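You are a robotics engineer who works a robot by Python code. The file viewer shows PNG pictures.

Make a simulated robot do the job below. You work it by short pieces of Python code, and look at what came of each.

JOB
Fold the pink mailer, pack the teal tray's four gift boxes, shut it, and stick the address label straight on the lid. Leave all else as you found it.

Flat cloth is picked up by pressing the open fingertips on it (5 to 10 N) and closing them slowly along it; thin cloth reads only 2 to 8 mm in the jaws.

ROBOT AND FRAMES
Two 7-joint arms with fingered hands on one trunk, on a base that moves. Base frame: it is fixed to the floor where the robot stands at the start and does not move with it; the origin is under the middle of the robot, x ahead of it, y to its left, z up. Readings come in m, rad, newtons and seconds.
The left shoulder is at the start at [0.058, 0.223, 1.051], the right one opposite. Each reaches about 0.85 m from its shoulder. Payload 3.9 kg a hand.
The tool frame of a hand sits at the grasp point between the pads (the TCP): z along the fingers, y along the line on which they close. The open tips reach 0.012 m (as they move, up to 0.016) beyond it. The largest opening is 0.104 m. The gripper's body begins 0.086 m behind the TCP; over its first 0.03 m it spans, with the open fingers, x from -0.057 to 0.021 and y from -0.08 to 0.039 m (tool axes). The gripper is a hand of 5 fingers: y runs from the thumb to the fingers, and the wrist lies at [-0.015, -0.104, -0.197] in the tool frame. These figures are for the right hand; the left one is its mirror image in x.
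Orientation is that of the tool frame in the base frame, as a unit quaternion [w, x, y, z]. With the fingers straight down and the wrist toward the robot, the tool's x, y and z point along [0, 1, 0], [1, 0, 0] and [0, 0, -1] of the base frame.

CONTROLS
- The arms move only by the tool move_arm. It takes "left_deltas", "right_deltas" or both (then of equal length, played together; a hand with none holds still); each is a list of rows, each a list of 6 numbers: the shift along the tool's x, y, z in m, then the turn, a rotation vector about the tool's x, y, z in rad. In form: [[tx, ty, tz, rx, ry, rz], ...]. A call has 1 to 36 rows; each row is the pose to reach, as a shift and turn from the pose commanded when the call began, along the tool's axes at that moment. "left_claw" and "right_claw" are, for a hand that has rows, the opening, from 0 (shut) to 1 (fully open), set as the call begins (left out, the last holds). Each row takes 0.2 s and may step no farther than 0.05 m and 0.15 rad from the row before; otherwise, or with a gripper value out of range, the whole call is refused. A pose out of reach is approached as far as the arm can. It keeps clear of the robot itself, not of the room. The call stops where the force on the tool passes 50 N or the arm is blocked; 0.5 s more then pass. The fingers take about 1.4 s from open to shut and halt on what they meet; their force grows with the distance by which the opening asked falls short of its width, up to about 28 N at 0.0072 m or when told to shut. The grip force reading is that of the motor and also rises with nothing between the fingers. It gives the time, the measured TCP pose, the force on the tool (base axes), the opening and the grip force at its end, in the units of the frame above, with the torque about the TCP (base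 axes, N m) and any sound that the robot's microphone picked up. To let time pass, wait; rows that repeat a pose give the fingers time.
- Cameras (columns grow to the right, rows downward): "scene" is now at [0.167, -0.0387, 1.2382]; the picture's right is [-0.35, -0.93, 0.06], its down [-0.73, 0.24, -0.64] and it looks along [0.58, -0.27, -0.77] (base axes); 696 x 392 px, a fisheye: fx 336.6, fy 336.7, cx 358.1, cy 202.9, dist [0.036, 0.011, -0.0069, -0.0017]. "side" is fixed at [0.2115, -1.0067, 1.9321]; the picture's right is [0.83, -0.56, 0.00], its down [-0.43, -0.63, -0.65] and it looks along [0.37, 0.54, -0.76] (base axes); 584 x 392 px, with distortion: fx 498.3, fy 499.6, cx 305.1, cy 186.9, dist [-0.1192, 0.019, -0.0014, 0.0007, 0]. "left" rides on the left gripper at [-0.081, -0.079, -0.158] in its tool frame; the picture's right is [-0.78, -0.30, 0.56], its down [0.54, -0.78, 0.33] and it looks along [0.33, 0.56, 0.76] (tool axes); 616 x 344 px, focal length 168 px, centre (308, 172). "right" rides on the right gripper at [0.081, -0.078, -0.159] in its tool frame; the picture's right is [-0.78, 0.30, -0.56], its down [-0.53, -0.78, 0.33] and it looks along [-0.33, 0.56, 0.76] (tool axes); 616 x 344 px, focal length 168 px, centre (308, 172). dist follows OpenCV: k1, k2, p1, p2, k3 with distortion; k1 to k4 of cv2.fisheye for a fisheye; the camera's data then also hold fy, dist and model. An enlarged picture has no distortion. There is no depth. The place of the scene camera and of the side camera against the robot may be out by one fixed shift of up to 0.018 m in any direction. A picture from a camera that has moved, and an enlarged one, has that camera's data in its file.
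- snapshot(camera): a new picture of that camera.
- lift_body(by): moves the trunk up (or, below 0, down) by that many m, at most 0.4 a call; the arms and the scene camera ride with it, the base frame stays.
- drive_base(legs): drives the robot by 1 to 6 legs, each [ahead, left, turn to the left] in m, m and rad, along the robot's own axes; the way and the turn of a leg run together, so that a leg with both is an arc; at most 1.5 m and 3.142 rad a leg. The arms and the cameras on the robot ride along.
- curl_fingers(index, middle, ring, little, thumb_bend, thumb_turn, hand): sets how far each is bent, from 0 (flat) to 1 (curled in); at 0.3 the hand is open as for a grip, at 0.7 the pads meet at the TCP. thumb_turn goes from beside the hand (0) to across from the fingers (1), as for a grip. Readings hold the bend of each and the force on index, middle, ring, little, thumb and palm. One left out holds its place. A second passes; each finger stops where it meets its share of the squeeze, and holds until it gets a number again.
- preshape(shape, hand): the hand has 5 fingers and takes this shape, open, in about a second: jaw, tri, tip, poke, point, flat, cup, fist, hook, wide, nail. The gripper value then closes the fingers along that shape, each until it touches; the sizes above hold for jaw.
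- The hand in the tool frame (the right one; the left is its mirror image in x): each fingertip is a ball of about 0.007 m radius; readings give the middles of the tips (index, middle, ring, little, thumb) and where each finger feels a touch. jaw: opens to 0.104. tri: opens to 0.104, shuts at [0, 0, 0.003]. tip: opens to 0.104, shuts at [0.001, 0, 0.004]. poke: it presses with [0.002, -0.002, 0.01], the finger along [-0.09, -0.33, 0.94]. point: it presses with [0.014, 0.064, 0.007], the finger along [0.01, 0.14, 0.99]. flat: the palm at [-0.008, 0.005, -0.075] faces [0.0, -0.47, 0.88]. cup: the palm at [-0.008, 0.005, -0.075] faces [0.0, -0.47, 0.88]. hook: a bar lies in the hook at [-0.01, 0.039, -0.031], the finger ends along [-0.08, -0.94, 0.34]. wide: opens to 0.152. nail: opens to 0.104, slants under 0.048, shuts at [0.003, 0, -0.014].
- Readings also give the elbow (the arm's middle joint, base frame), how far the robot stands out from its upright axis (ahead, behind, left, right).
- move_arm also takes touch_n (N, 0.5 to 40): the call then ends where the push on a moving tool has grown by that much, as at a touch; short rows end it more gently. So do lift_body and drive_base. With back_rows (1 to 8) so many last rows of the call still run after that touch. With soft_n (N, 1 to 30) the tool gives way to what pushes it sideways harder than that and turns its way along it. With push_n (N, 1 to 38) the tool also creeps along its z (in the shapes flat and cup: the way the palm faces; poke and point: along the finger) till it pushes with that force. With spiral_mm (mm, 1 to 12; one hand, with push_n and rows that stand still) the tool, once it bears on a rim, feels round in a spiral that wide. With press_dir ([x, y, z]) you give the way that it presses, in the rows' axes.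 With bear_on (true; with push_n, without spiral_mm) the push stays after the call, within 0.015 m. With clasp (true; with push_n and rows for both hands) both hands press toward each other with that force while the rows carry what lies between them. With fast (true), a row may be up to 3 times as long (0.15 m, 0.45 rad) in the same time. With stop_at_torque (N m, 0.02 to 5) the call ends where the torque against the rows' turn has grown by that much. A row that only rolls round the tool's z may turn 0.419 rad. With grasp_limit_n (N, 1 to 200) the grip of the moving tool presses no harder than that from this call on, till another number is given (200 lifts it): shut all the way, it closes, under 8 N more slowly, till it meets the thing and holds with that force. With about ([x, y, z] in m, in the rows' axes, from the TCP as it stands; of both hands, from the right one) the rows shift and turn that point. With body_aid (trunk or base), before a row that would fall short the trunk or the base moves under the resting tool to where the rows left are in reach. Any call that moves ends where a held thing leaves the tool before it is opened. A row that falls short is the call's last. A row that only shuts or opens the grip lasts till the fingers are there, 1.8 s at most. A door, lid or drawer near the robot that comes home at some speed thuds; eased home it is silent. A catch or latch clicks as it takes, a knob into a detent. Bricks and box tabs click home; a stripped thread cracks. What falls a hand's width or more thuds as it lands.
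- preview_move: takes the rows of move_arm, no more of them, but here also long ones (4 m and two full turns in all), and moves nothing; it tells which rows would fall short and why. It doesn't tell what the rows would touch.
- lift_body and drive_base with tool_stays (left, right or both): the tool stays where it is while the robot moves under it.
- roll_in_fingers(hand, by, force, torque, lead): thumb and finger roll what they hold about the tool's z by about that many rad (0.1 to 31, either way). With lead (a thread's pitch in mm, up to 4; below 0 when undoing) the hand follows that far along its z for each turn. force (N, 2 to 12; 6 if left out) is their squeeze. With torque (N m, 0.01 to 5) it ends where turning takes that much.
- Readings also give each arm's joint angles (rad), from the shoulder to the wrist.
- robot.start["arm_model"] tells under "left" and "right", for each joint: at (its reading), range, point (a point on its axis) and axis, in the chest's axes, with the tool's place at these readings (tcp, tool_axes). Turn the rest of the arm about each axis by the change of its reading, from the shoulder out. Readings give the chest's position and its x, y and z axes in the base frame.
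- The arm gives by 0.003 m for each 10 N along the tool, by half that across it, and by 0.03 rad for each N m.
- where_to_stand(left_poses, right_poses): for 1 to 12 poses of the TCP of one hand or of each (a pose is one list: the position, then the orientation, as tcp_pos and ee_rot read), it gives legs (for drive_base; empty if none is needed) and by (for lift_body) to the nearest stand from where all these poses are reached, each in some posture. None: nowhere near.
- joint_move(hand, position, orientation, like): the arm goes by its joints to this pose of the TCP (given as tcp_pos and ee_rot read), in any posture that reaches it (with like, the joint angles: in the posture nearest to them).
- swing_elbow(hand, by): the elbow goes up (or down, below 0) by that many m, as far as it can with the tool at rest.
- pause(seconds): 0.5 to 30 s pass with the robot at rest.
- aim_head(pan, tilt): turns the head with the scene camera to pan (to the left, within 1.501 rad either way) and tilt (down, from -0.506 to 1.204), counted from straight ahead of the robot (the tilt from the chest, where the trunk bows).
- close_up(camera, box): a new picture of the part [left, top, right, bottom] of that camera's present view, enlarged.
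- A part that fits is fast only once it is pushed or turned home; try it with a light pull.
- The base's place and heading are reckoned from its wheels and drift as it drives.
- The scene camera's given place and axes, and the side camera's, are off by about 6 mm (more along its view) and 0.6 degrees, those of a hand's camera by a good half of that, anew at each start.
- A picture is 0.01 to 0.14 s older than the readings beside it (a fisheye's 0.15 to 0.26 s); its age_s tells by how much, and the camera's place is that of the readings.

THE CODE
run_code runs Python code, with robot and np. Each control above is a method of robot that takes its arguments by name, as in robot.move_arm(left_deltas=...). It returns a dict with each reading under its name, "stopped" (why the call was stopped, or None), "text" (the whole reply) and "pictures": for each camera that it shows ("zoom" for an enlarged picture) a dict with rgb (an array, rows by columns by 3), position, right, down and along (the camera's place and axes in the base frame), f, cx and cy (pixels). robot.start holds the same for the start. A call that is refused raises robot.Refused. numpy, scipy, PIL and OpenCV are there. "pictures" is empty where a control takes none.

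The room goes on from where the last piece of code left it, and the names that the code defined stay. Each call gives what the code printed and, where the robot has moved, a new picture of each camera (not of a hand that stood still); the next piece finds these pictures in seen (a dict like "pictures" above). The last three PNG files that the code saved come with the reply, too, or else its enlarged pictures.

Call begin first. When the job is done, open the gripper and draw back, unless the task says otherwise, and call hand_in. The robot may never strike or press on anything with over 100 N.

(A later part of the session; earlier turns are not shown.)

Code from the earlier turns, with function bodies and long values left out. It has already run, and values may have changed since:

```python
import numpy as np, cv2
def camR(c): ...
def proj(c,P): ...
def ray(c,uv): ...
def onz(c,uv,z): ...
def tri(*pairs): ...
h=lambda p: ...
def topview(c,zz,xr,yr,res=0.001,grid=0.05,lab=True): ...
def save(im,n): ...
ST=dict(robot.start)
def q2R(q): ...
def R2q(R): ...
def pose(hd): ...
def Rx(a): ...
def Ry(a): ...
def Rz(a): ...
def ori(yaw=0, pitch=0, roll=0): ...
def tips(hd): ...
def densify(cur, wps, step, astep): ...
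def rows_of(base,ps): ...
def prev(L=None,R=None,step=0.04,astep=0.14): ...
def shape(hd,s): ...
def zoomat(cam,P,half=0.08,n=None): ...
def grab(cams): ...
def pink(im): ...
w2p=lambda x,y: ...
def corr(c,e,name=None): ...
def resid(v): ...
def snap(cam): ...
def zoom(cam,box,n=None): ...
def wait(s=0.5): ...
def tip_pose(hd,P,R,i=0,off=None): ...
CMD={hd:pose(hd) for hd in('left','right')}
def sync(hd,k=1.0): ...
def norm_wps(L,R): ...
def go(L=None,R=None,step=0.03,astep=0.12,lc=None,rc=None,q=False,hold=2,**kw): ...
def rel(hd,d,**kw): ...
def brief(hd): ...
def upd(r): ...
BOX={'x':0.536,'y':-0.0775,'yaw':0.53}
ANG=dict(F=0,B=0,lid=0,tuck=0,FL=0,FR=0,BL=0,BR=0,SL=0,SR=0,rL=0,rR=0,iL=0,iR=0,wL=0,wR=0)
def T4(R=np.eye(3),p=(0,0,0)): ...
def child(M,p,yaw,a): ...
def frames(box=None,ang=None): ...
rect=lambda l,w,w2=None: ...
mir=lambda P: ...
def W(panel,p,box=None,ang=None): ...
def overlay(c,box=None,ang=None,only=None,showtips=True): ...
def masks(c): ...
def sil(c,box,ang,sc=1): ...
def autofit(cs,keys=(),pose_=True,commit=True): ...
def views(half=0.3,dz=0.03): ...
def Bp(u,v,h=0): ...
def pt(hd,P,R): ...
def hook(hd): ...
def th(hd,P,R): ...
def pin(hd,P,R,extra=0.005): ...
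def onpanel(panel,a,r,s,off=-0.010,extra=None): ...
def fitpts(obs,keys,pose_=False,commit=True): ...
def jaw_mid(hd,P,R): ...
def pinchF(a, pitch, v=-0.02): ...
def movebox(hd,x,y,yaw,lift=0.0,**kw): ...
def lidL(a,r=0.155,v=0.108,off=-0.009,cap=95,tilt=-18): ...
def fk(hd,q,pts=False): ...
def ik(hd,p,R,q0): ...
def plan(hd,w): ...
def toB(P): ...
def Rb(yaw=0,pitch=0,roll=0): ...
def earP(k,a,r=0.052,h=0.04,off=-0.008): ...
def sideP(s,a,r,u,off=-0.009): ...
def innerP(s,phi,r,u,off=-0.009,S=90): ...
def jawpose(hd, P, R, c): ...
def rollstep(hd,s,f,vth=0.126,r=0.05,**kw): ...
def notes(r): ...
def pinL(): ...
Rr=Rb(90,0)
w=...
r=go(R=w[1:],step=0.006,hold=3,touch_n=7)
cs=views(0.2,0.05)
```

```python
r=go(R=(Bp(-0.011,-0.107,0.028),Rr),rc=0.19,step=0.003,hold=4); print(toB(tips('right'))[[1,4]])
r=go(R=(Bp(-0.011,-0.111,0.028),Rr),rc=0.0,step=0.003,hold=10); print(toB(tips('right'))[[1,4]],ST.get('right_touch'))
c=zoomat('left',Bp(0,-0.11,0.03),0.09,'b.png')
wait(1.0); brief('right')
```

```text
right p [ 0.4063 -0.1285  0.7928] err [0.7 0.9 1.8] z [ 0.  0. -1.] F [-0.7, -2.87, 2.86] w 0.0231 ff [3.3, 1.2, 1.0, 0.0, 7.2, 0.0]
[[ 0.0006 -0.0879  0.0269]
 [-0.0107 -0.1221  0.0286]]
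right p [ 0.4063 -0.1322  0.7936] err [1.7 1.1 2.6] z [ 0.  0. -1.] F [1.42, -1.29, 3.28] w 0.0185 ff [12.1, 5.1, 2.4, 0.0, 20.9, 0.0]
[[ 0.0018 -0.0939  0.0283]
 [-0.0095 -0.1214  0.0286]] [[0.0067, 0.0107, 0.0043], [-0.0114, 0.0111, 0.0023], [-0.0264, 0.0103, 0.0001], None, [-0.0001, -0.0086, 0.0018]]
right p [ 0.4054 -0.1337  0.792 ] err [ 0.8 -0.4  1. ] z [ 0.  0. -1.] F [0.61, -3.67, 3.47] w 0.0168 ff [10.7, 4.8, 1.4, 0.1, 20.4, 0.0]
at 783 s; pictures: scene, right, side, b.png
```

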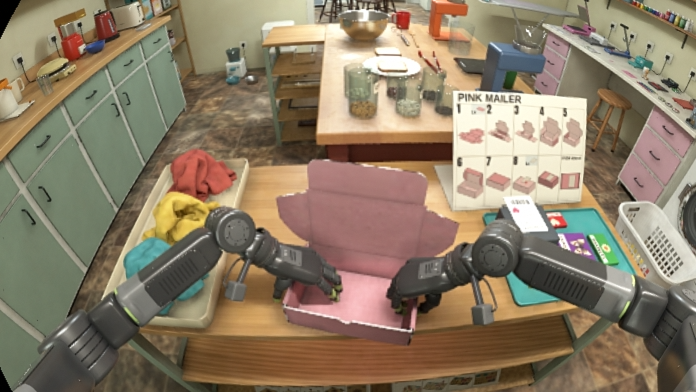

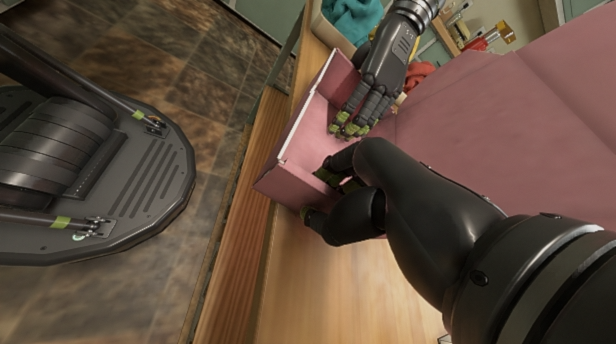

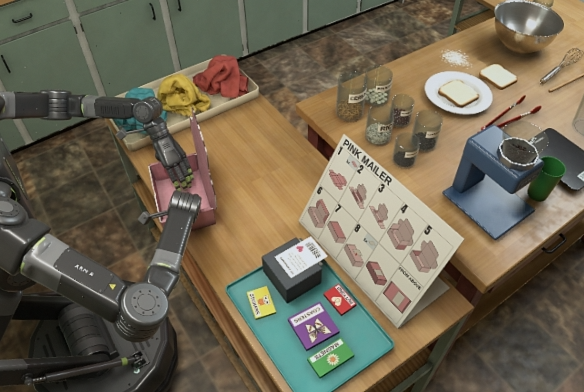

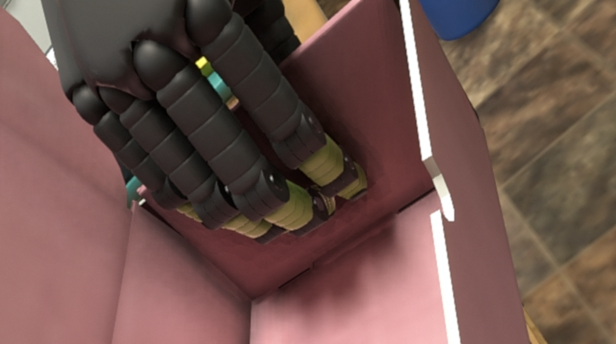

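```python
r=go(R=(Bp(-0.011,-0.113,0.0305),Rr),rc=0.0,step=0.003,hold=10); print(toB(tips('right'))[[1,4]],ST.get('right_touch'))
for i in range(3):
    wait(1.0); brief('right')
c=zoomat('left',Bp(0,-0.11,0.03),0.09,'b.png')
```

```text
SOUND ['heard: click, click']
right p [ 0.4043 -0.1338  0.7937] err [0.2 1.4 0.2] z [-0.  0. -1.] F [-0.61, -2.4, -3.68] w 0.0107 ff [10.6, 4.4, 2.7, 1.1, 21.4, 0.1]
[[-0.0009 -0.1013  0.029 ]
 [-0.0114 -0.1196  0.0297]] [[0.0058, 0.0062, 0.0027], [-0.0099, 0.0062, 0.0021], [-0.0273, 0.0056, -0.0012], [-0.0416, 0.0057, -0.0122], [0.0005, -0.0029, 0.0015]]
right p [ 0.4041 -0.1337  0.7935] err [0.  1.5 0. ] z [-0.  0. -1.] F [-1.11, -2.47, -4.14] w 0.0108 ff [10.2, 4.0, 3.7, 1.3, 21.6, 0.0]
right p [ 0.4041 -0.1337  0.7936] err [0.  1.5 0.1] z [-0.  0. -1.] F [-0.94, -2.32, -3.69] w 0.0108 ff [10.1, 4.0, 3.6, 1.3, 21.4, 0.0]
right p [ 0.4039 -0.1333  0.7941] err [-0.2  1.9  0.6] z [-0.  0. -1.] F [-1.47, -1.5, -2.92] w 0.0068 ff [10.1, 5.6, 3.1, 1.2, 21.4, 0.1]
at 792 s; pictures: scene, right, side, b.png
```

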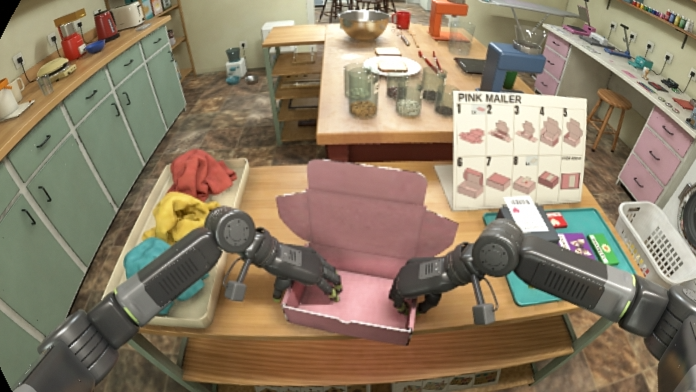

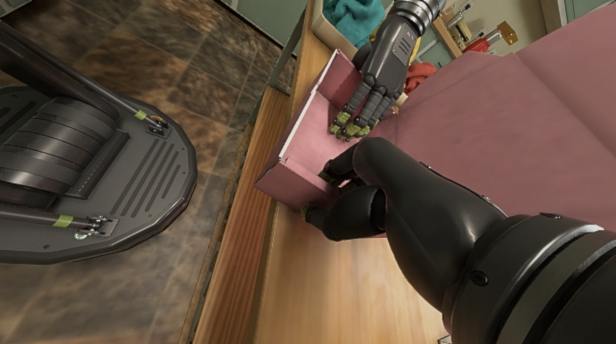

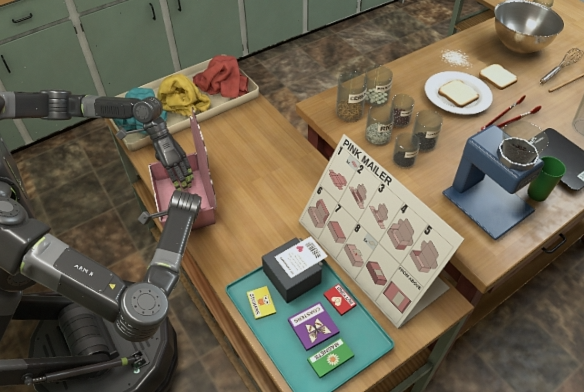

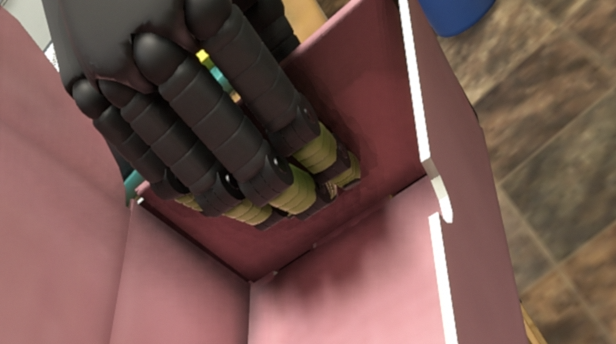

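```python
ANG.update(SR=90,rR=90,iR=90,FR=90,BR=90)
go(R=CMD['right'],rc=0.35,hold=5,q=True)
rel('left',[0,0,0.02],q=True); wait(0.5); sync('left'); sync('right')
cs=views(0.27,0.06); autofit(cs,['B','lid']); save(overlay(cs[0]),'a.png')
go(L=(Bp(-0.011,0.112,0.045),Rb(-90)),R=(Bp(-0.011,-0.112,0.045),Rb(90)),lc=0.5,q=True)
go(L=CMD['left'],R=CMD['right'],lc=0.0,rc=0.0,grasp_limit_n=12,hold=6)
def movebox2(x,y,yaw,lift=0.004):
    c0=np.array([BOX['x'],BOX['y'],0]); W_={}
    for hd in('left','right'):
        p,R=CMD[hd]; ws=[]
        for t in np.linspace(0,1,6):
            D=Rz((yaw-BOX['yaw'])*t); ws.append((D@(p-c0)+c0+t*(np.array([x,y,0])-c0)+[0,0,lift],D@R))
        ws.append((ws[-1][0]-[0,0,lift],ws[-1][1])); W_[hd]=ws
    prev(L=W_['left'][-1],R=W_['right'][-1])
    go(L=W_['left'],R=W_['right'],step=0.008,astep=0.04); BOX.update(x=x,y=y,yaw=yaw)
movebox2(0.485,-0.07,0)
go(L=CMD['left'],R=CMD['right'],lc=0.4,rc=0.4,hold=5,q=True)
go(L=[(Bp(-0.02,0.115,0.11),None),([0.40,0.20,0.95],ori(-50))],R=[(Bp(-0.02,-0.115,0.11),None),([0.38,-0.27,0.97],ori(50))],q=True)
cs=views(0.27,0.06); autofit(cs,['B','lid']); save(cs[0]['rgb'],'b.png');save(cs[1]['rgb'],'c.png')
```

```text
SOUND ['heard: click, click, click, click']
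{'x': 0.4443, 'y': -0.0275, 'yaw': -14.9433} {'B': 85.2, 'lid': 1.9}
left p [0.4604 0.0827 0.8108] err [-1.6 -0.7  2. ] z [ 0. -0. -1.] F [-0.24, -1.61, 0.02] w 0.0052 ff [7.9, 2.1, 1.1, 2.3, 10.5, 0.0]
right p [ 0.405  -0.1323  0.8079] err [ 0.3 -0.   0.1] z [ 0.  0. -1.] F [0.19, 1.55, -0.01] w 0.0037 ff [5.7, 4.4, 1.6, 2.4, 11.1, 0.0]
every row is in reach
left fingertips at the last pose, as now bent (base frame): [[0.467, 0.034, 0.802], [0.485, 0.033, 0.804], [0.502, 0.033, 0.807], [0.517, 0.034, 0.819], [0.474, 0.054, 0.804]]
right fingertips at the last pose, as now bent (base frame): [[0.466, -0.176, 0.804], [0.483, -0.175, 0.803], [0.5, -0.175, 0.807], [0.515, -0.176, 0.819], [0.471, -0.195, 0.805]]
left p [0.4711 0.0402 0.809 ] err [-2.4 -1.6  0.2] z [ 0. -0. -1.] F [-0.22, -3.44, 1.42] w 0.0053 ff [8.2, 2.2, 1.1, 2.8, 10.6, 0.0]
right p [ 0.4742 -0.1819  0.8079] err [ 0.4 -0.5  0.1] z [ 0.  0. -1.] F [-0.07, 3.93, -0.26] w 0.0037 ff [6.2, 5.4, 1.8, 1.3, 10.9, 0.0]
{'x': 0.4865, 'y': -0.0723, 'yaw': -0.2265} {'B': 86.2, 'lid': 1.1}
at 818 s; pictures: scene, right, left, side, a.png, b.png, c.png
```

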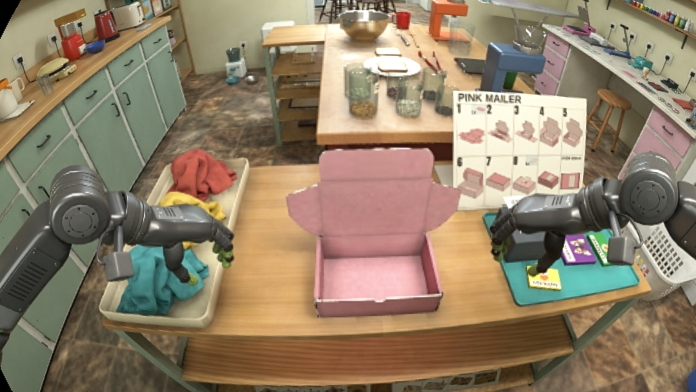

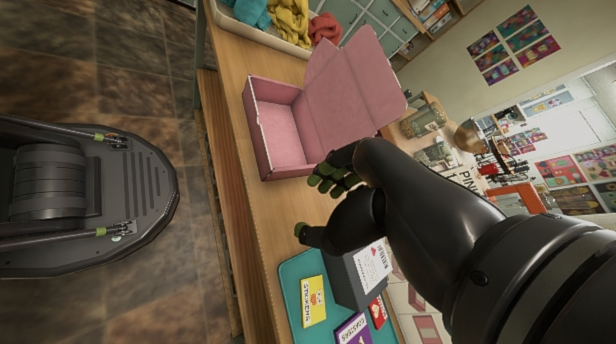

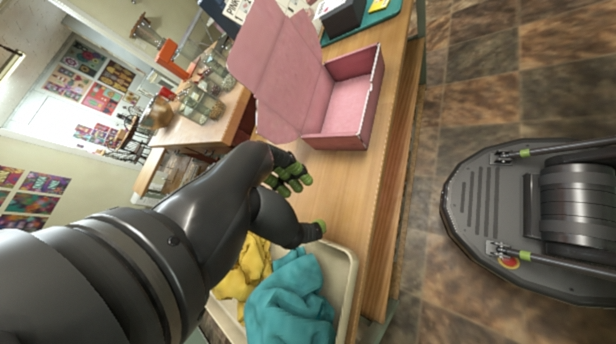

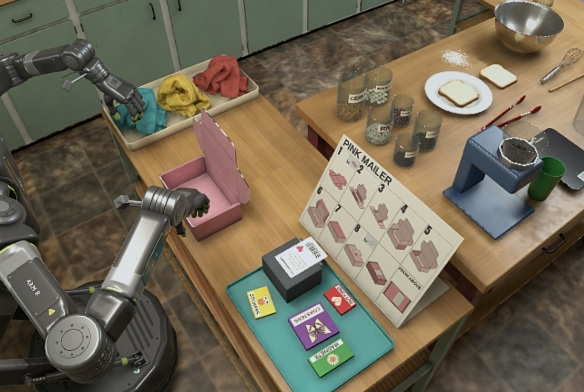

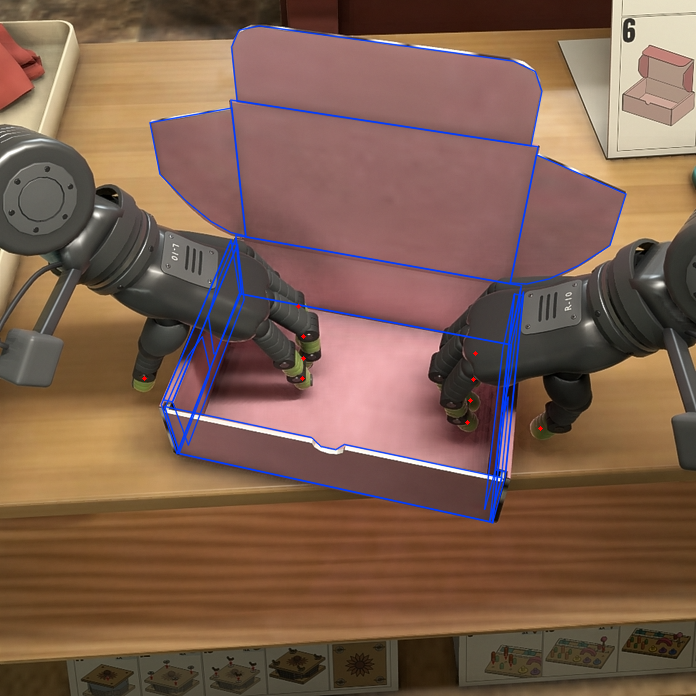

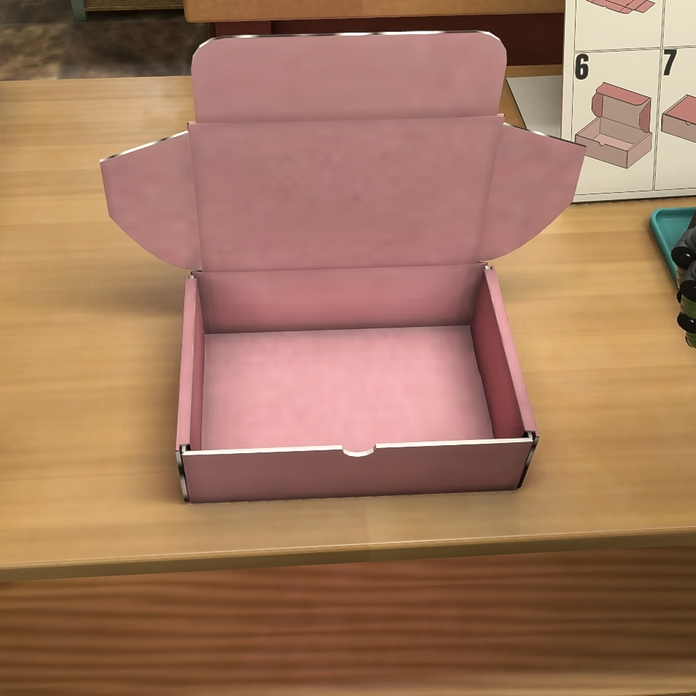

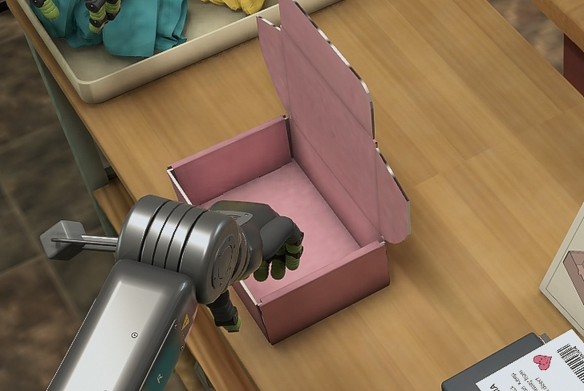

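```python
a=zoomat('left',Bp(0,-0.108,0.02),0.06)['rgb']; b=zoomat('right',Bp(0,0.108,0.02),0.06)['rgb']
save(np.vstack([a,b]),'a.png')
a=zoomat('scene',Bp(0,-0.108,0.03),0.07)['rgb']; b=zoomat('scene',Bp(0,0.108,0.03),0.07)['rgb']
save(np.hstack([b,a]),'b.png')
TS=zoom('side',[220,225,400,392],'c.png')
```

```text
at 818 s; pictures: a.png, b.png, c.png
```

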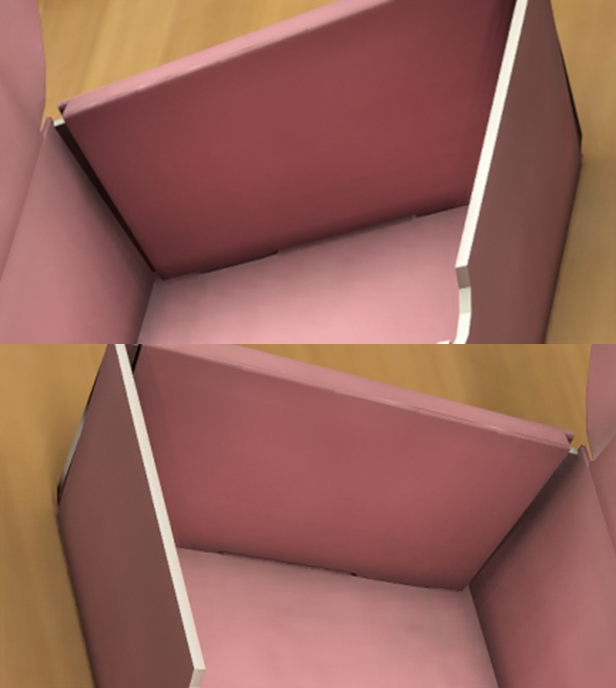

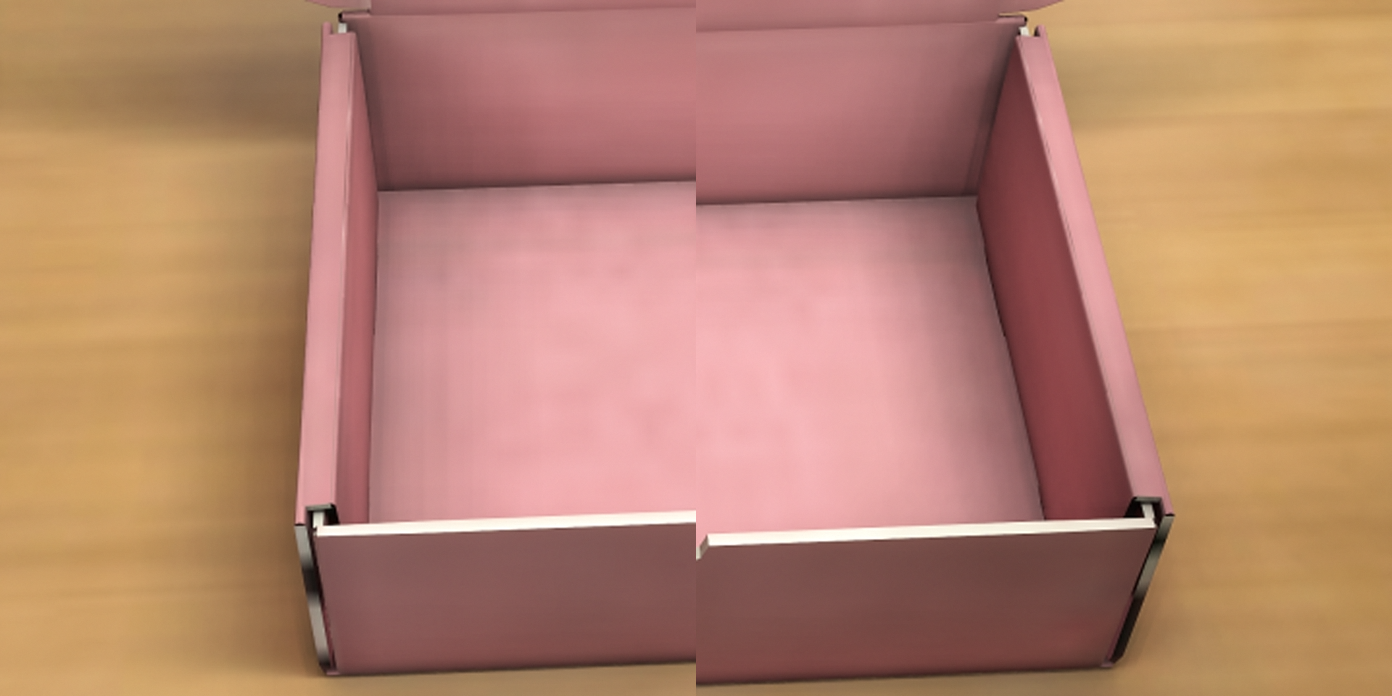

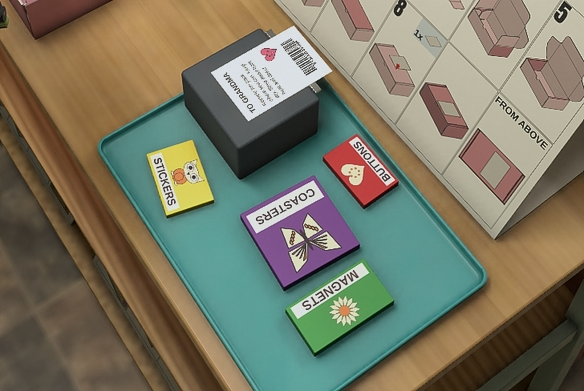

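```python
shape('right','fist')
w=[([0.42,-0.55,0.98],ori(0)),([0.50,-0.66,0.93],ori(10))]
plan('right',w); prev(R=w)
go(R=w[0],q=True); wait(0.5)
V1=zoomat('right',[0.53,-0.53,0.78],0.17)
go(R=w[1],q=True); wait(0.5)
V2=zoomat('right',[0.53,-0.53,0.78],0.15)
V3=zoomat('scene',[0.53,-0.53,0.78],0.14)
save(cv2.resize(V1['rgb'],None,fx=2,fy=2,interpolation=cv2.INTER_CUBIC),'a.png');save(cv2.resize(V2['rgb'],None,fx=2,fy=2,interpolation=cv2.INTER_CUBIC),'b.png');save(V3['rgb'],'c.png')
```

```text
[ 1.01  1.67 -1.01  1.67  1.61 -0.88  0.02] err 0.000 0.00 elbow [ 0.01 -0.55  1.19] wrist [ 0.316 -0.565  1.177]
[ 1.19  1.18 -0.95  0.69  1.76 -1.12 -0.82] err 0.000 0.00 elbow [ 0.15 -0.52  1.13] wrist [ 0.4   -0.693  1.127]
every row is in reach
right fingertips at the last pose, as now bent (base frame): [[0.496, -0.655, 0.989], [0.497, -0.671, 0.987], [0.495, -0.687, 0.989], [0.497, -0.699, 0.993], [0.519, -0.637, 0.952]]
at 826 s; pictures: scene, right, side, a.png, b.png, c.png
```

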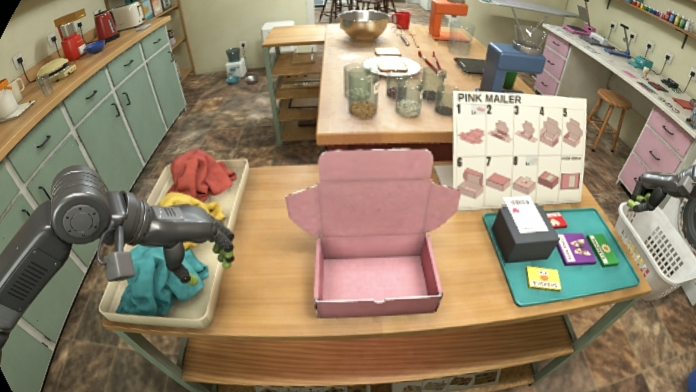

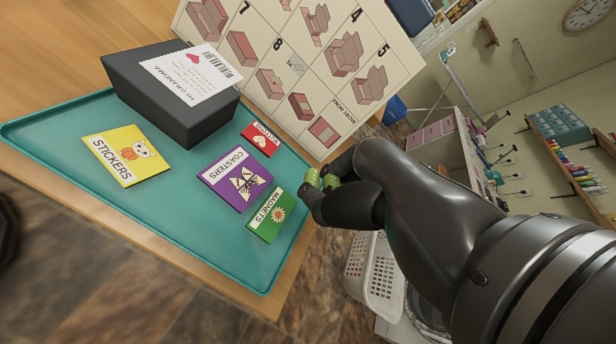

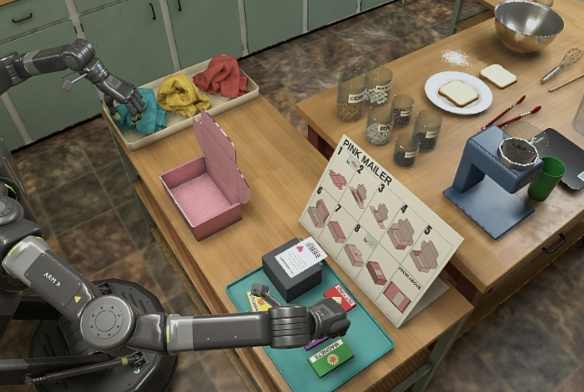

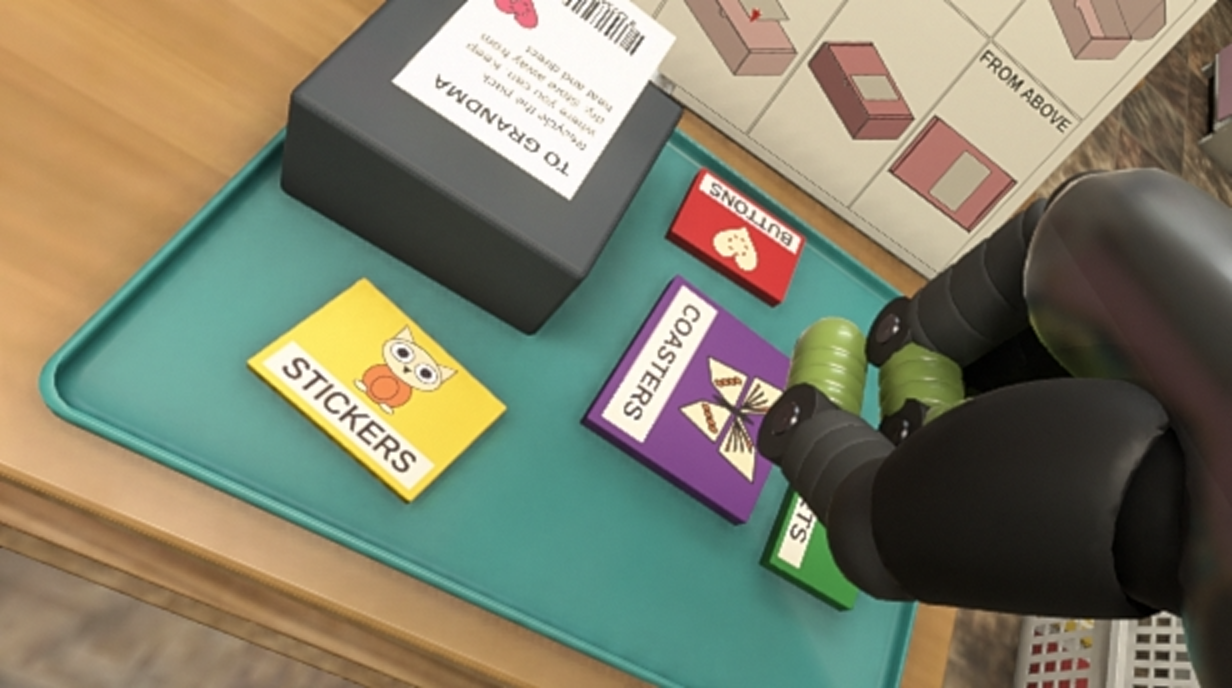

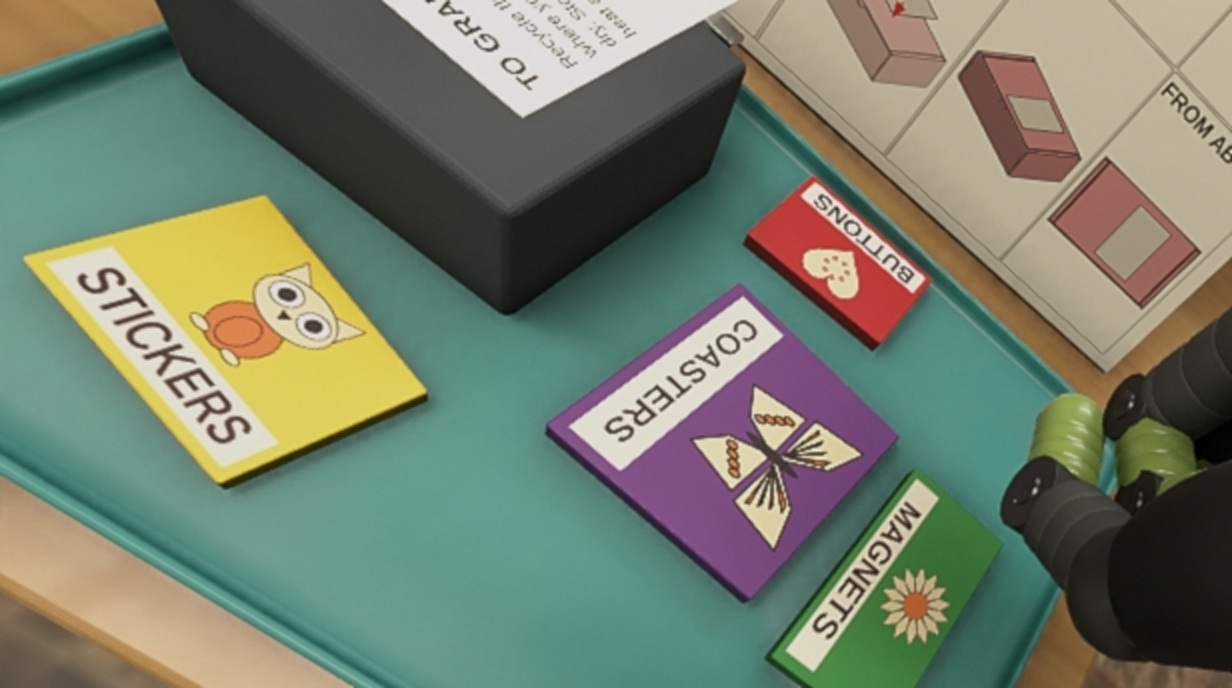

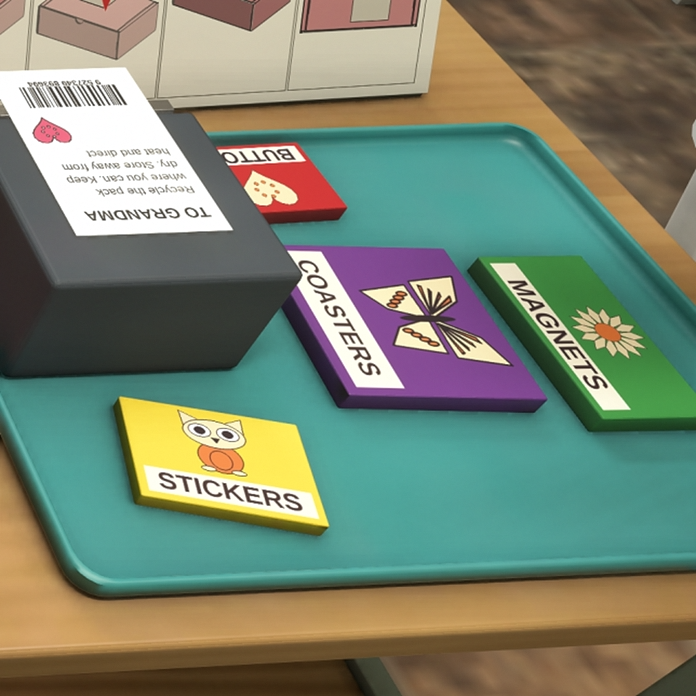

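```python
def T_(v1=None,v2=None,v3=None,ts=None):
    pr=[(c,(h(u) if c is V1 or c is V2 else u)) for c,u in((V1,v1),(V2,v2),(V3,v3),(TS,ts)) if u is not None]; return tri(*pr)
h=lambda p:((p[0]-0.5)/2,(p[1]-0.5)/2)
D={'yellow':[((248,362),(23,257),(139,495),(147,154)),((363,279),(265,196),(119,396),(192,139)),((506,406),(427,394),(296,425),(214,199)),((411,497),(221,484),(329,526),(166,215))],
'purple':[((587,412),(546,425),(349,393),(240,212)),((678,276),(740,284),None,(314,175)),(None,(898,437),(443,249),(360,246)),((745,515),(749,595),(547,399),(283,286))],
'red':[((671,227),(747,233),None,(322,157)),((702,170),(812,176),None,(356,135)),((806,240),(930,281),(297,143),(399,181)),((781,297),(877,343),(347,207),(363,205))],
'green':[((765,557),(768,655),(602,417),(285,310)),(None,(915,468),(477,257),(363,259)),(None,(1001,543),(581,256),(395,301)),((851,603),None,None,(315,354))],
'label':[((392,81),None,(77,236),(211,76)),((571,199),(523,118),(233,230),(248,123)),((676,37),None,(125,68),(333,70))],
'disp':[((291,97),None,(52,285),(181,72)),((582,277),(507,212),(301,279),(235,149)),((683,108),(744,66),(194,113),(320,100)),((530,335),(507,314),(233,370),(241,179))]}
G={}
for k,v in D.items():
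    P=[]
    for o in v:
        p,e=T_(*o); P.append(p); print(k,p,e)
    P=np.array(P); G[k]=P
    if len(P)==4 and k!='disp':
        a=(P[1]-P[0]+P[2]-P[3])/2; b=(P[0]-P[3]+P[1]-P[2])/2
        print('   centre',P.mean(0),'len x %.4f y %.4f'%(np.linalg.norm(a),np.linalg.norm(b)),'yaw',np.degrees(np.arctan2(a[1],a[0])).round(1),np.degrees(np.arctan2(-b[0],b[1])).round(1))
```

```text
yellow [ 0.4454 -0.4096  0.7716] [0.0006, 0.0003, 0.0005, 0.0006]
yellow [ 0.4976 -0.4231  0.7729] [0.0001, 0.0009, 0.0004, 0.001]
yellow [ 0.4787 -0.5004  0.7727] [0.0012, 0.0015, 0.001, 0.0011]
yellow [ 0.426  -0.4871  0.7727] [0.0018, 0.0015, 0.0008, 0.0013]
   centre [ 0.4619 -0.4551  0.7725] len x 0.0541 y 0.0797 yaw -14.3 -13.9
purple [ 0.4927 -0.5321  0.7773] [0.0017, 0.0025, 0.0012, 0.0019]
purple [ 0.5861 -0.54    0.7763] [0.0005, 0.0012, 0.0011]
purple [ 0.5795 -0.6347  0.7749] [0.0006, 0.0004, 0.0004]
purple [ 0.4863 -0.6256  0.7769] [0.003, 0.0016, 0.002, 0.0011]
   centre [ 0.5361 -0.5831  0.7763] len x 0.0937 y 0.0943 yaw -5.2 -4.0
red [ 0.6086 -0.5253  0.7753] [0.0017, 0.0015, 0.0012]
red [ 0.6568 -0.5245  0.7748] [0.0007, 0.0011, 0.0005]
red [ 0.6602 -0.5987  0.7748] [0.0002, 0.0008, 0.001, 0.0016]
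red [ 0.6106 -0.5988  0.776 ] [0.0027, 0.0017, 0.0012, 0.0005]
   centre [ 0.6341 -0.5618  0.7752] len x 0.0489 y 0.0739 yaw 0.6 2.1
green [ 0.4743 -0.646   0.7747] [0.0029, 0.0012, 0.0011, 0.0011]
green [ 0.5728 -0.6488  0.7757] [0.001, 0.0006, 0.0007]
green [ 0.572  -0.7036  0.7757] [0.0002, 0.0011, 0.0011]
green [ 0.4749 -0.6999  0.7742] [0.0019, 0.0019]
   centre [ 0.5235 -0.6746  0.7751] len x 0.0978 y 0.0544 yaw -1.9 -0.1
label [ 0.5425 -0.3974  0.8392] [0.0019, 0.0003, 0.0022]
label [ 0.5436 -0.4732  0.8398] [0.0012, 0.001, 0.0006, 0.0014]
label [ 0.6577 -0.4714  0.8406] [0.0002, 0.0016, 0.0014]
disp [ 0.5162 -0.3753  0.8369] [0.0009, 0.0003, 0.0007]
disp [ 0.5159 -0.4925  0.8379] [0.0018, 0.0023, 0.0016, 0.0026]
disp [ 0.6242 -0.4932  0.8383] [0.0015, 0.0006, 0.0013, 0.0006]
disp [ 0.5181 -0.493   0.7643] [0.0006, 0.0006, 0.0023, 0.0015]
at 826 s; pictures: none, as the robot has not moved
```

```python
go(L=([0.42,0.22,1.02],ori(-50)),R=([0.46,-0.55,1.03],ori(0)),q=True)
r=upd(robot.lift_body(by=-0.11)); wait(0.6); sync('left'); sync('right'); print(ST['chest position'],pose('left')[0],pose('right')[0])
shape('right','jaw')
def gift(k):
    P=G[k]; a=(P[1]-P[0]+P[2]-P[3])/2; b=(P[0]-P[3]+P[1]-P[2])/2
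    return P.mean(0),(np.degrees(np.arctan2(a[1],a[0]))*np.linalg.norm(a)+np.degrees(np.arctan2(-b[0],b[1]))*np.linalg.norm(b))/(np.linalg.norm(a)+np.linalg.norm(b))
c0,yw=gift('purple'); Rr=ori(yw,0.8); p=c0+Rr@[0.006,0,0]
w=[([p[0],p[1],0.86],Rr),([p[0],p[1],0.795],Rr)]
plan('right',w); prev(R=w)
go(R=w,rc=1.0,step=0.02,hold=3); print(tips('right'))
c=zoomat('right',c0,0.07); save(cv2.resize(overlay(c),None,fx=1.7,fy=1.7),'a.png'); c=zoomat('side',c0,0.08); save(cv2.resize(overlay(c),None,fx=1.7,fy=1.7),'b.png')
```

```text
[0.0173, -0.0003, 1.0585] [0.42   0.2205 0.91  ] [ 0.46   -0.5509  0.9218]
[ 1.    1.33 -0.61  1.34  1.36 -1.1  -0.01] err 0.000 0.00 elbow [ 0.13 -0.54  1.  ] wrist [ 0.429 -0.584  1.056]
[ 0.86  1.31 -0.65  1.32  1.38 -0.93 -0.02] err 0.000 0.00 elbow [ 0.13 -0.54  0.99] wrist [ 0.429 -0.584  0.991]
every row is in reach
right fingertips at the last pose, as now bent (base frame): [[0.595, -0.575, 0.792], [0.594, -0.592, 0.791], [0.592, -0.609, 0.795], [0.587, -0.624, 0.813], [0.476, -0.572, 0.793]]
right p [ 0.5337 -0.5751  0.7937] err [-2.   1.4 -0.9] z [ 0.01  0.   -1.  ] F [0.04, 0.17, -0.02] w 0.0981 ff [0.0, 0.0, 0.0, 0.0, 0.0, 0.0]
[[ 0.5934 -0.5729  0.7919]
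 [ 0.5918 -0.5907  0.7904]
 [ 0.5912 -0.608   0.7945]
 [ 0.5844 -0.6226  0.8126]
 [ 0.4744 -0.5706  0.7926]]
at 835 s; pictures: scene, right, left, side, a.png, b.png
```

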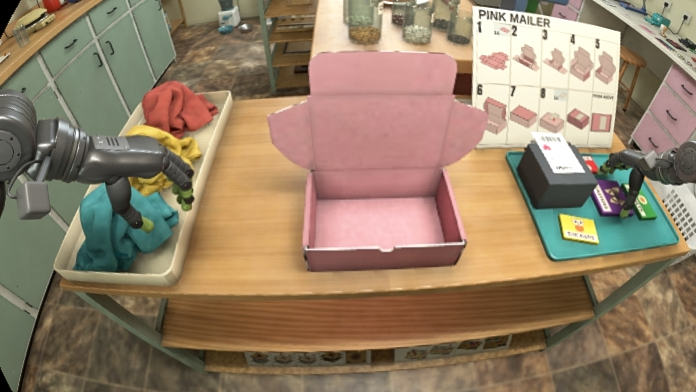

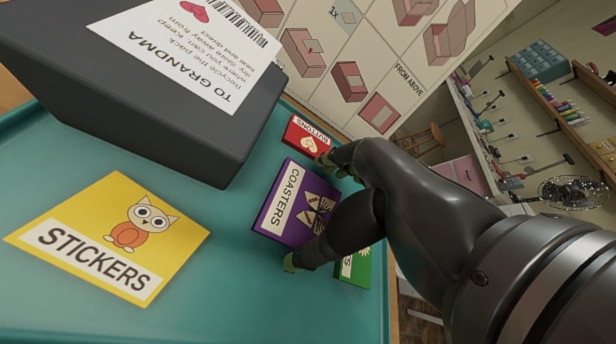

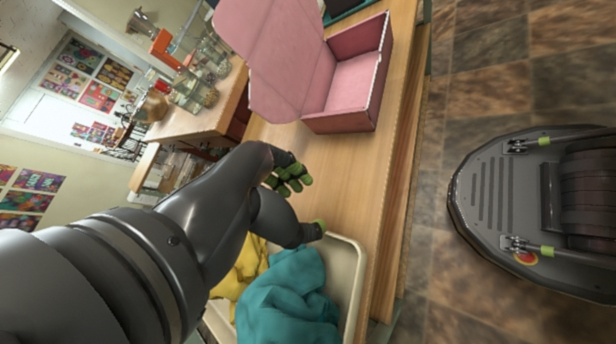

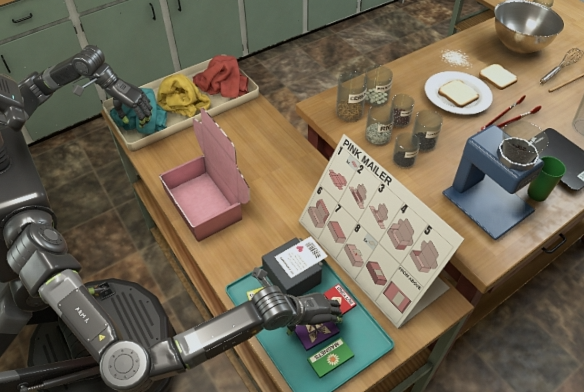

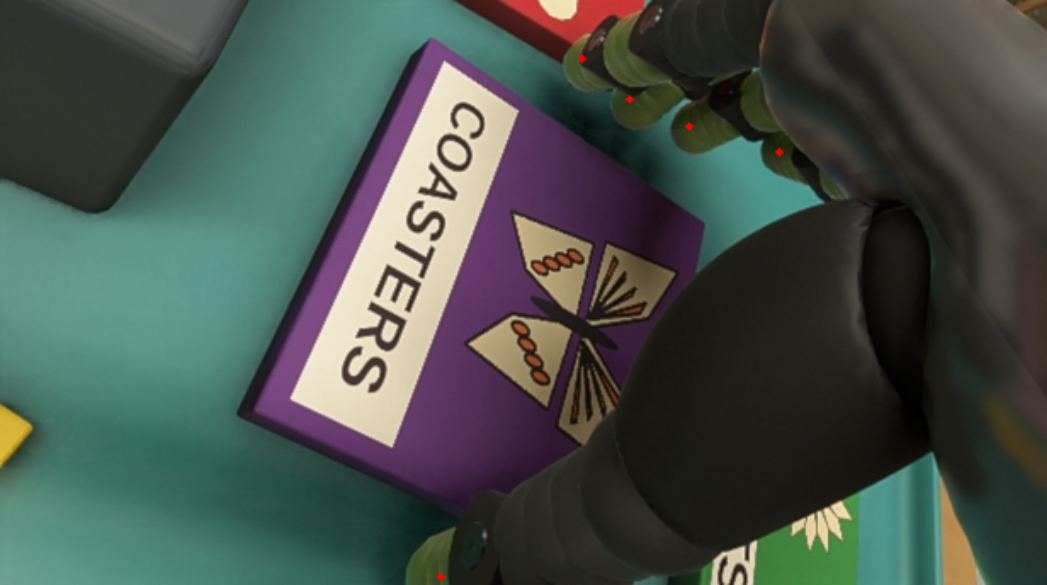

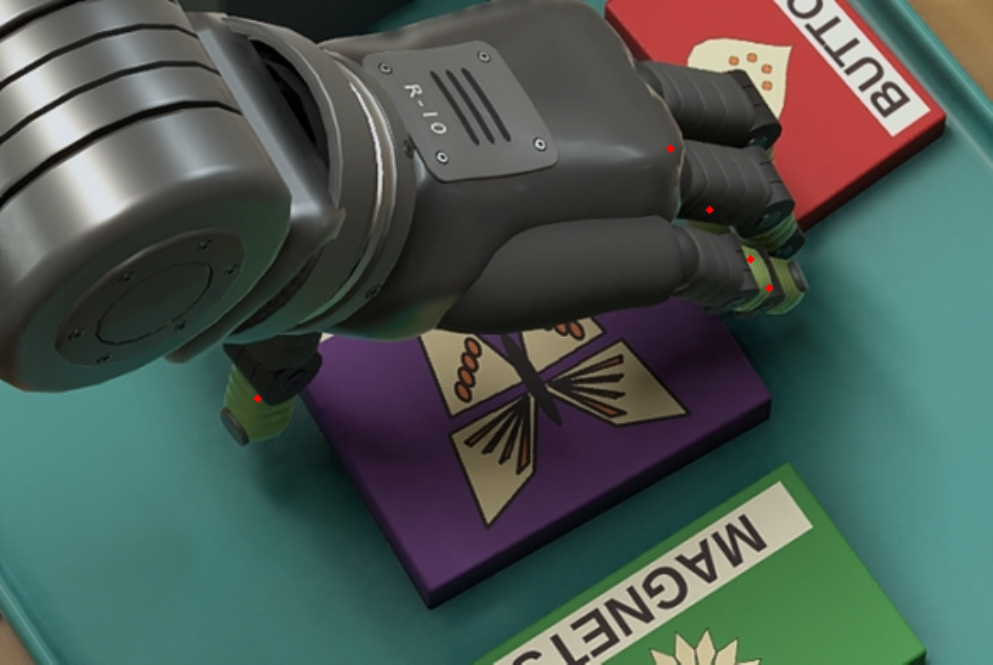

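```python
def grab_at(p,R,lim=10):
    r=go(R=([p[0],p[1],0.766],R),step=0.002,touch_n=2.5); print('tips',tips('right')[[0,1,4]].round(4).tolist())
    if pose('right')[0][2]>0.7795: print('HIGH'); return False
    rel('right',[0,0,0.0012],q=True)
    go(R=CMD['right'],rc=0.0,grasp_limit_n=lim,hold=6); print(ST.get('right_touch'))
    rel('right',[0,0,0.03],step=0.005,hold=4); return True
p=p+[0.002,0,0]
ok=grab_at(p,Rr)
c=zoomat('right',pose('right')[0],0.08,'a.png'); c=zoomat('scene',pose('right')[0],0.1,'b.png')
```

```text
STOPPED: stopped in row 13 (right hand): the force on the tool changed by as much as was asked; the commanded pose now lies on the row's line, as far along as the tool got
right p [ 0.5387 -0.5768  0.7754] err [0. 0. 0.] z [ 0.02 -0.   -1.  ] F [-0.2, -0.17, 1.47] w 0.0981 ff [0.1, 1.4, 0.0, 0.0, 0.0, 0.1]
tips [[0.5984, -0.5747, 0.7738], [0.5968, -0.5924, 0.7724], [0.4794, -0.5722, 0.7741]]
right p [ 0.5366 -0.5758  0.7753] err [-1.4  0.8 -0.9] z [ 0.02  0.   -1.  ] F [-0.07, 0.11, 0.34] w 0.09 ff [5.4, 2.5, 1.5, 0.1, 9.5, 0.1]
[[0.0063, 0.049, 0.0004], [-0.0103, 0.0487, 0.0041], [-0.0283, 0.0484, 0.0015], None, [0.0004, -0.045, 0.0005]]
right p [ 0.5404 -0.5778  0.8034] err [ 2.4 -1.2 -2.8] z [ 0.01 -0.   -1.  ] F [-0.02, 0.09, -0.83] w 0.09 ff [5.2, 2.6, 1.7, 0.0, 9.6, 0.0]
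at 843 s; pictures: scene, right, side, a.png, b.png
```

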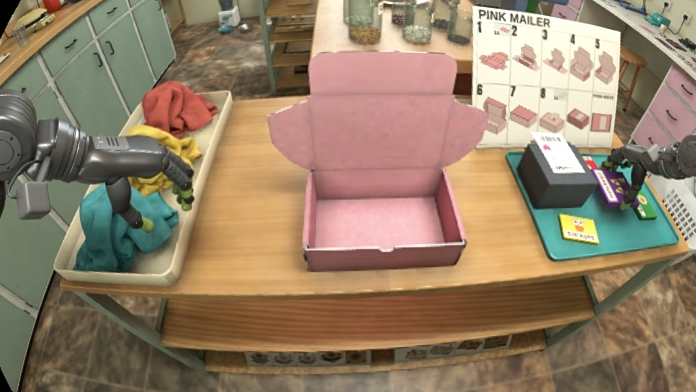

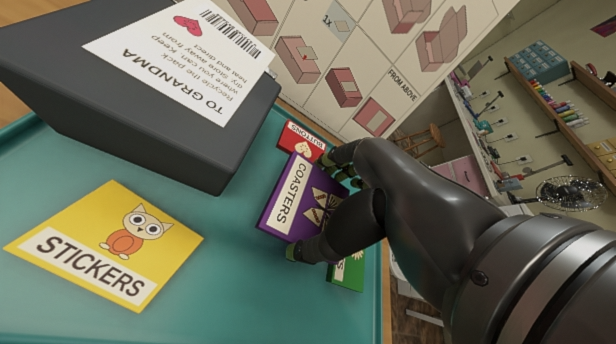

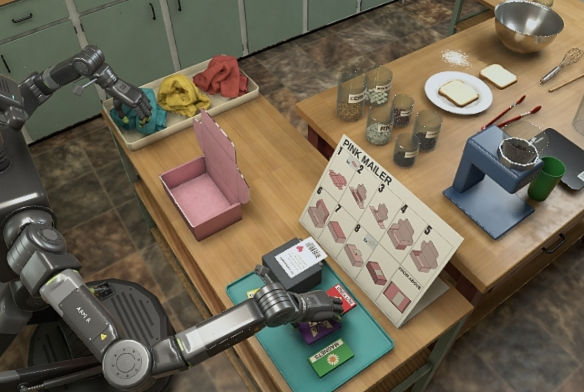

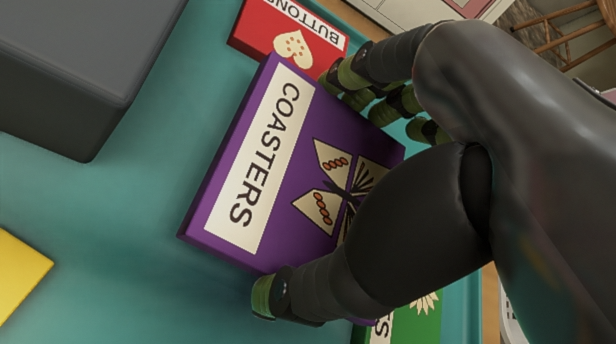

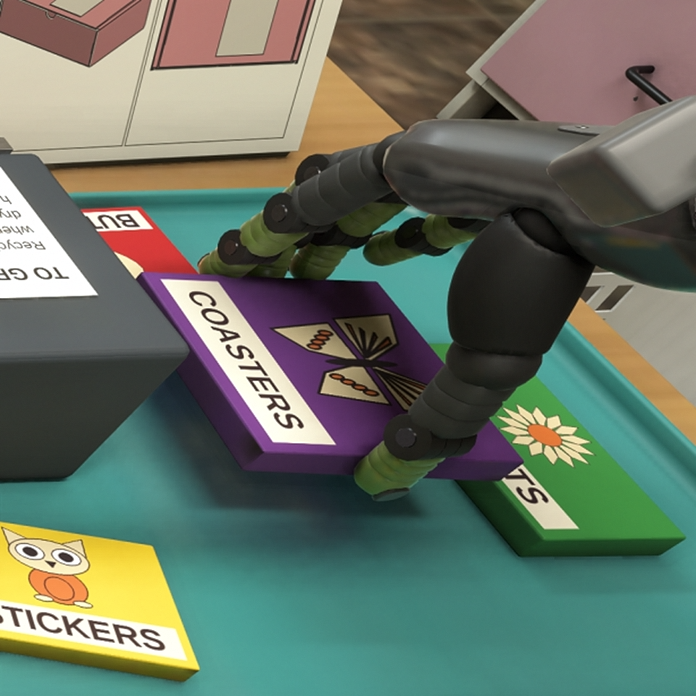

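```python
Rq=Rb(90,0.8); tgt=Bp(0.008,0.0,0)+Rq@[0.006,0,0]
w=[([0.53,-0.577,0.90],Rr),([0.45,-0.36,0.90],ori(40,0.8)),([0.44,-0.10,0.895],Rq),([tgt[0],tgt[1],0.88],Rq),([tgt[0],tgt[1],0.80],Rq)]
plan('right',w); prev(R=w)
r=go(R=w,step=0.018,astep=0.09)
cs=views(0.2,0.04); save(cs[0]['rgb'],'a.png'); save(cs[1]['rgb'],'b.png')
```

```text
[ 1.02  1.32 -0.52  1.35  1.34 -1.22 -0.02] err 0.000 0.00 elbow [ 0.14 -0.54  1.01] wrist [ 0.422 -0.583  1.096]
[ 0.88  1.45 -0.52  1.93  1.74 -1.16 -0.29] err 0.000 0.00 elbow [ 0.1  -0.55  1.03] wrist [ 0.378 -0.44   1.096]
[ 1.25  0.69 -0.8   1.9   1.67 -1.52 -0.49] err 0.000 0.00 elbow [ 0.29 -0.42  0.94] wrist [ 0.455 -0.207  1.091]
[ 1.3   0.56 -0.86  1.69  1.6  -1.5  -0.58] err 0.000 0.00 elbow [ 0.32 -0.38  0.94] wrist [ 0.503 -0.18   1.076]
[ 1.15  0.58 -0.91  1.67  1.52 -1.38 -0.68] err 0.000 0.00 elbow [ 0.3  -0.39  0.91] wrist [ 0.503 -0.18   0.996]
every row is in reach
right fingertips at the last pose, as now bent (base frame): [[0.481, -0.016, 0.799], [0.498, -0.017, 0.799], [0.515, -0.018, 0.803], [0.529, -0.023, 0.818], [0.486, -0.122, 0.799]]
right p [ 0.4897 -0.0726  0.801 ] err [ 1.2 -0.3  1. ] z [-0.01  0.02 -1.  ] F [0.02, 0.05, -0.92] w 0.0912 ff [5.7, 2.2, 1.2, 0.0, 9.2, 0.0]
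at 854 s; pictures: scene, right, side, a.png, b.png
```

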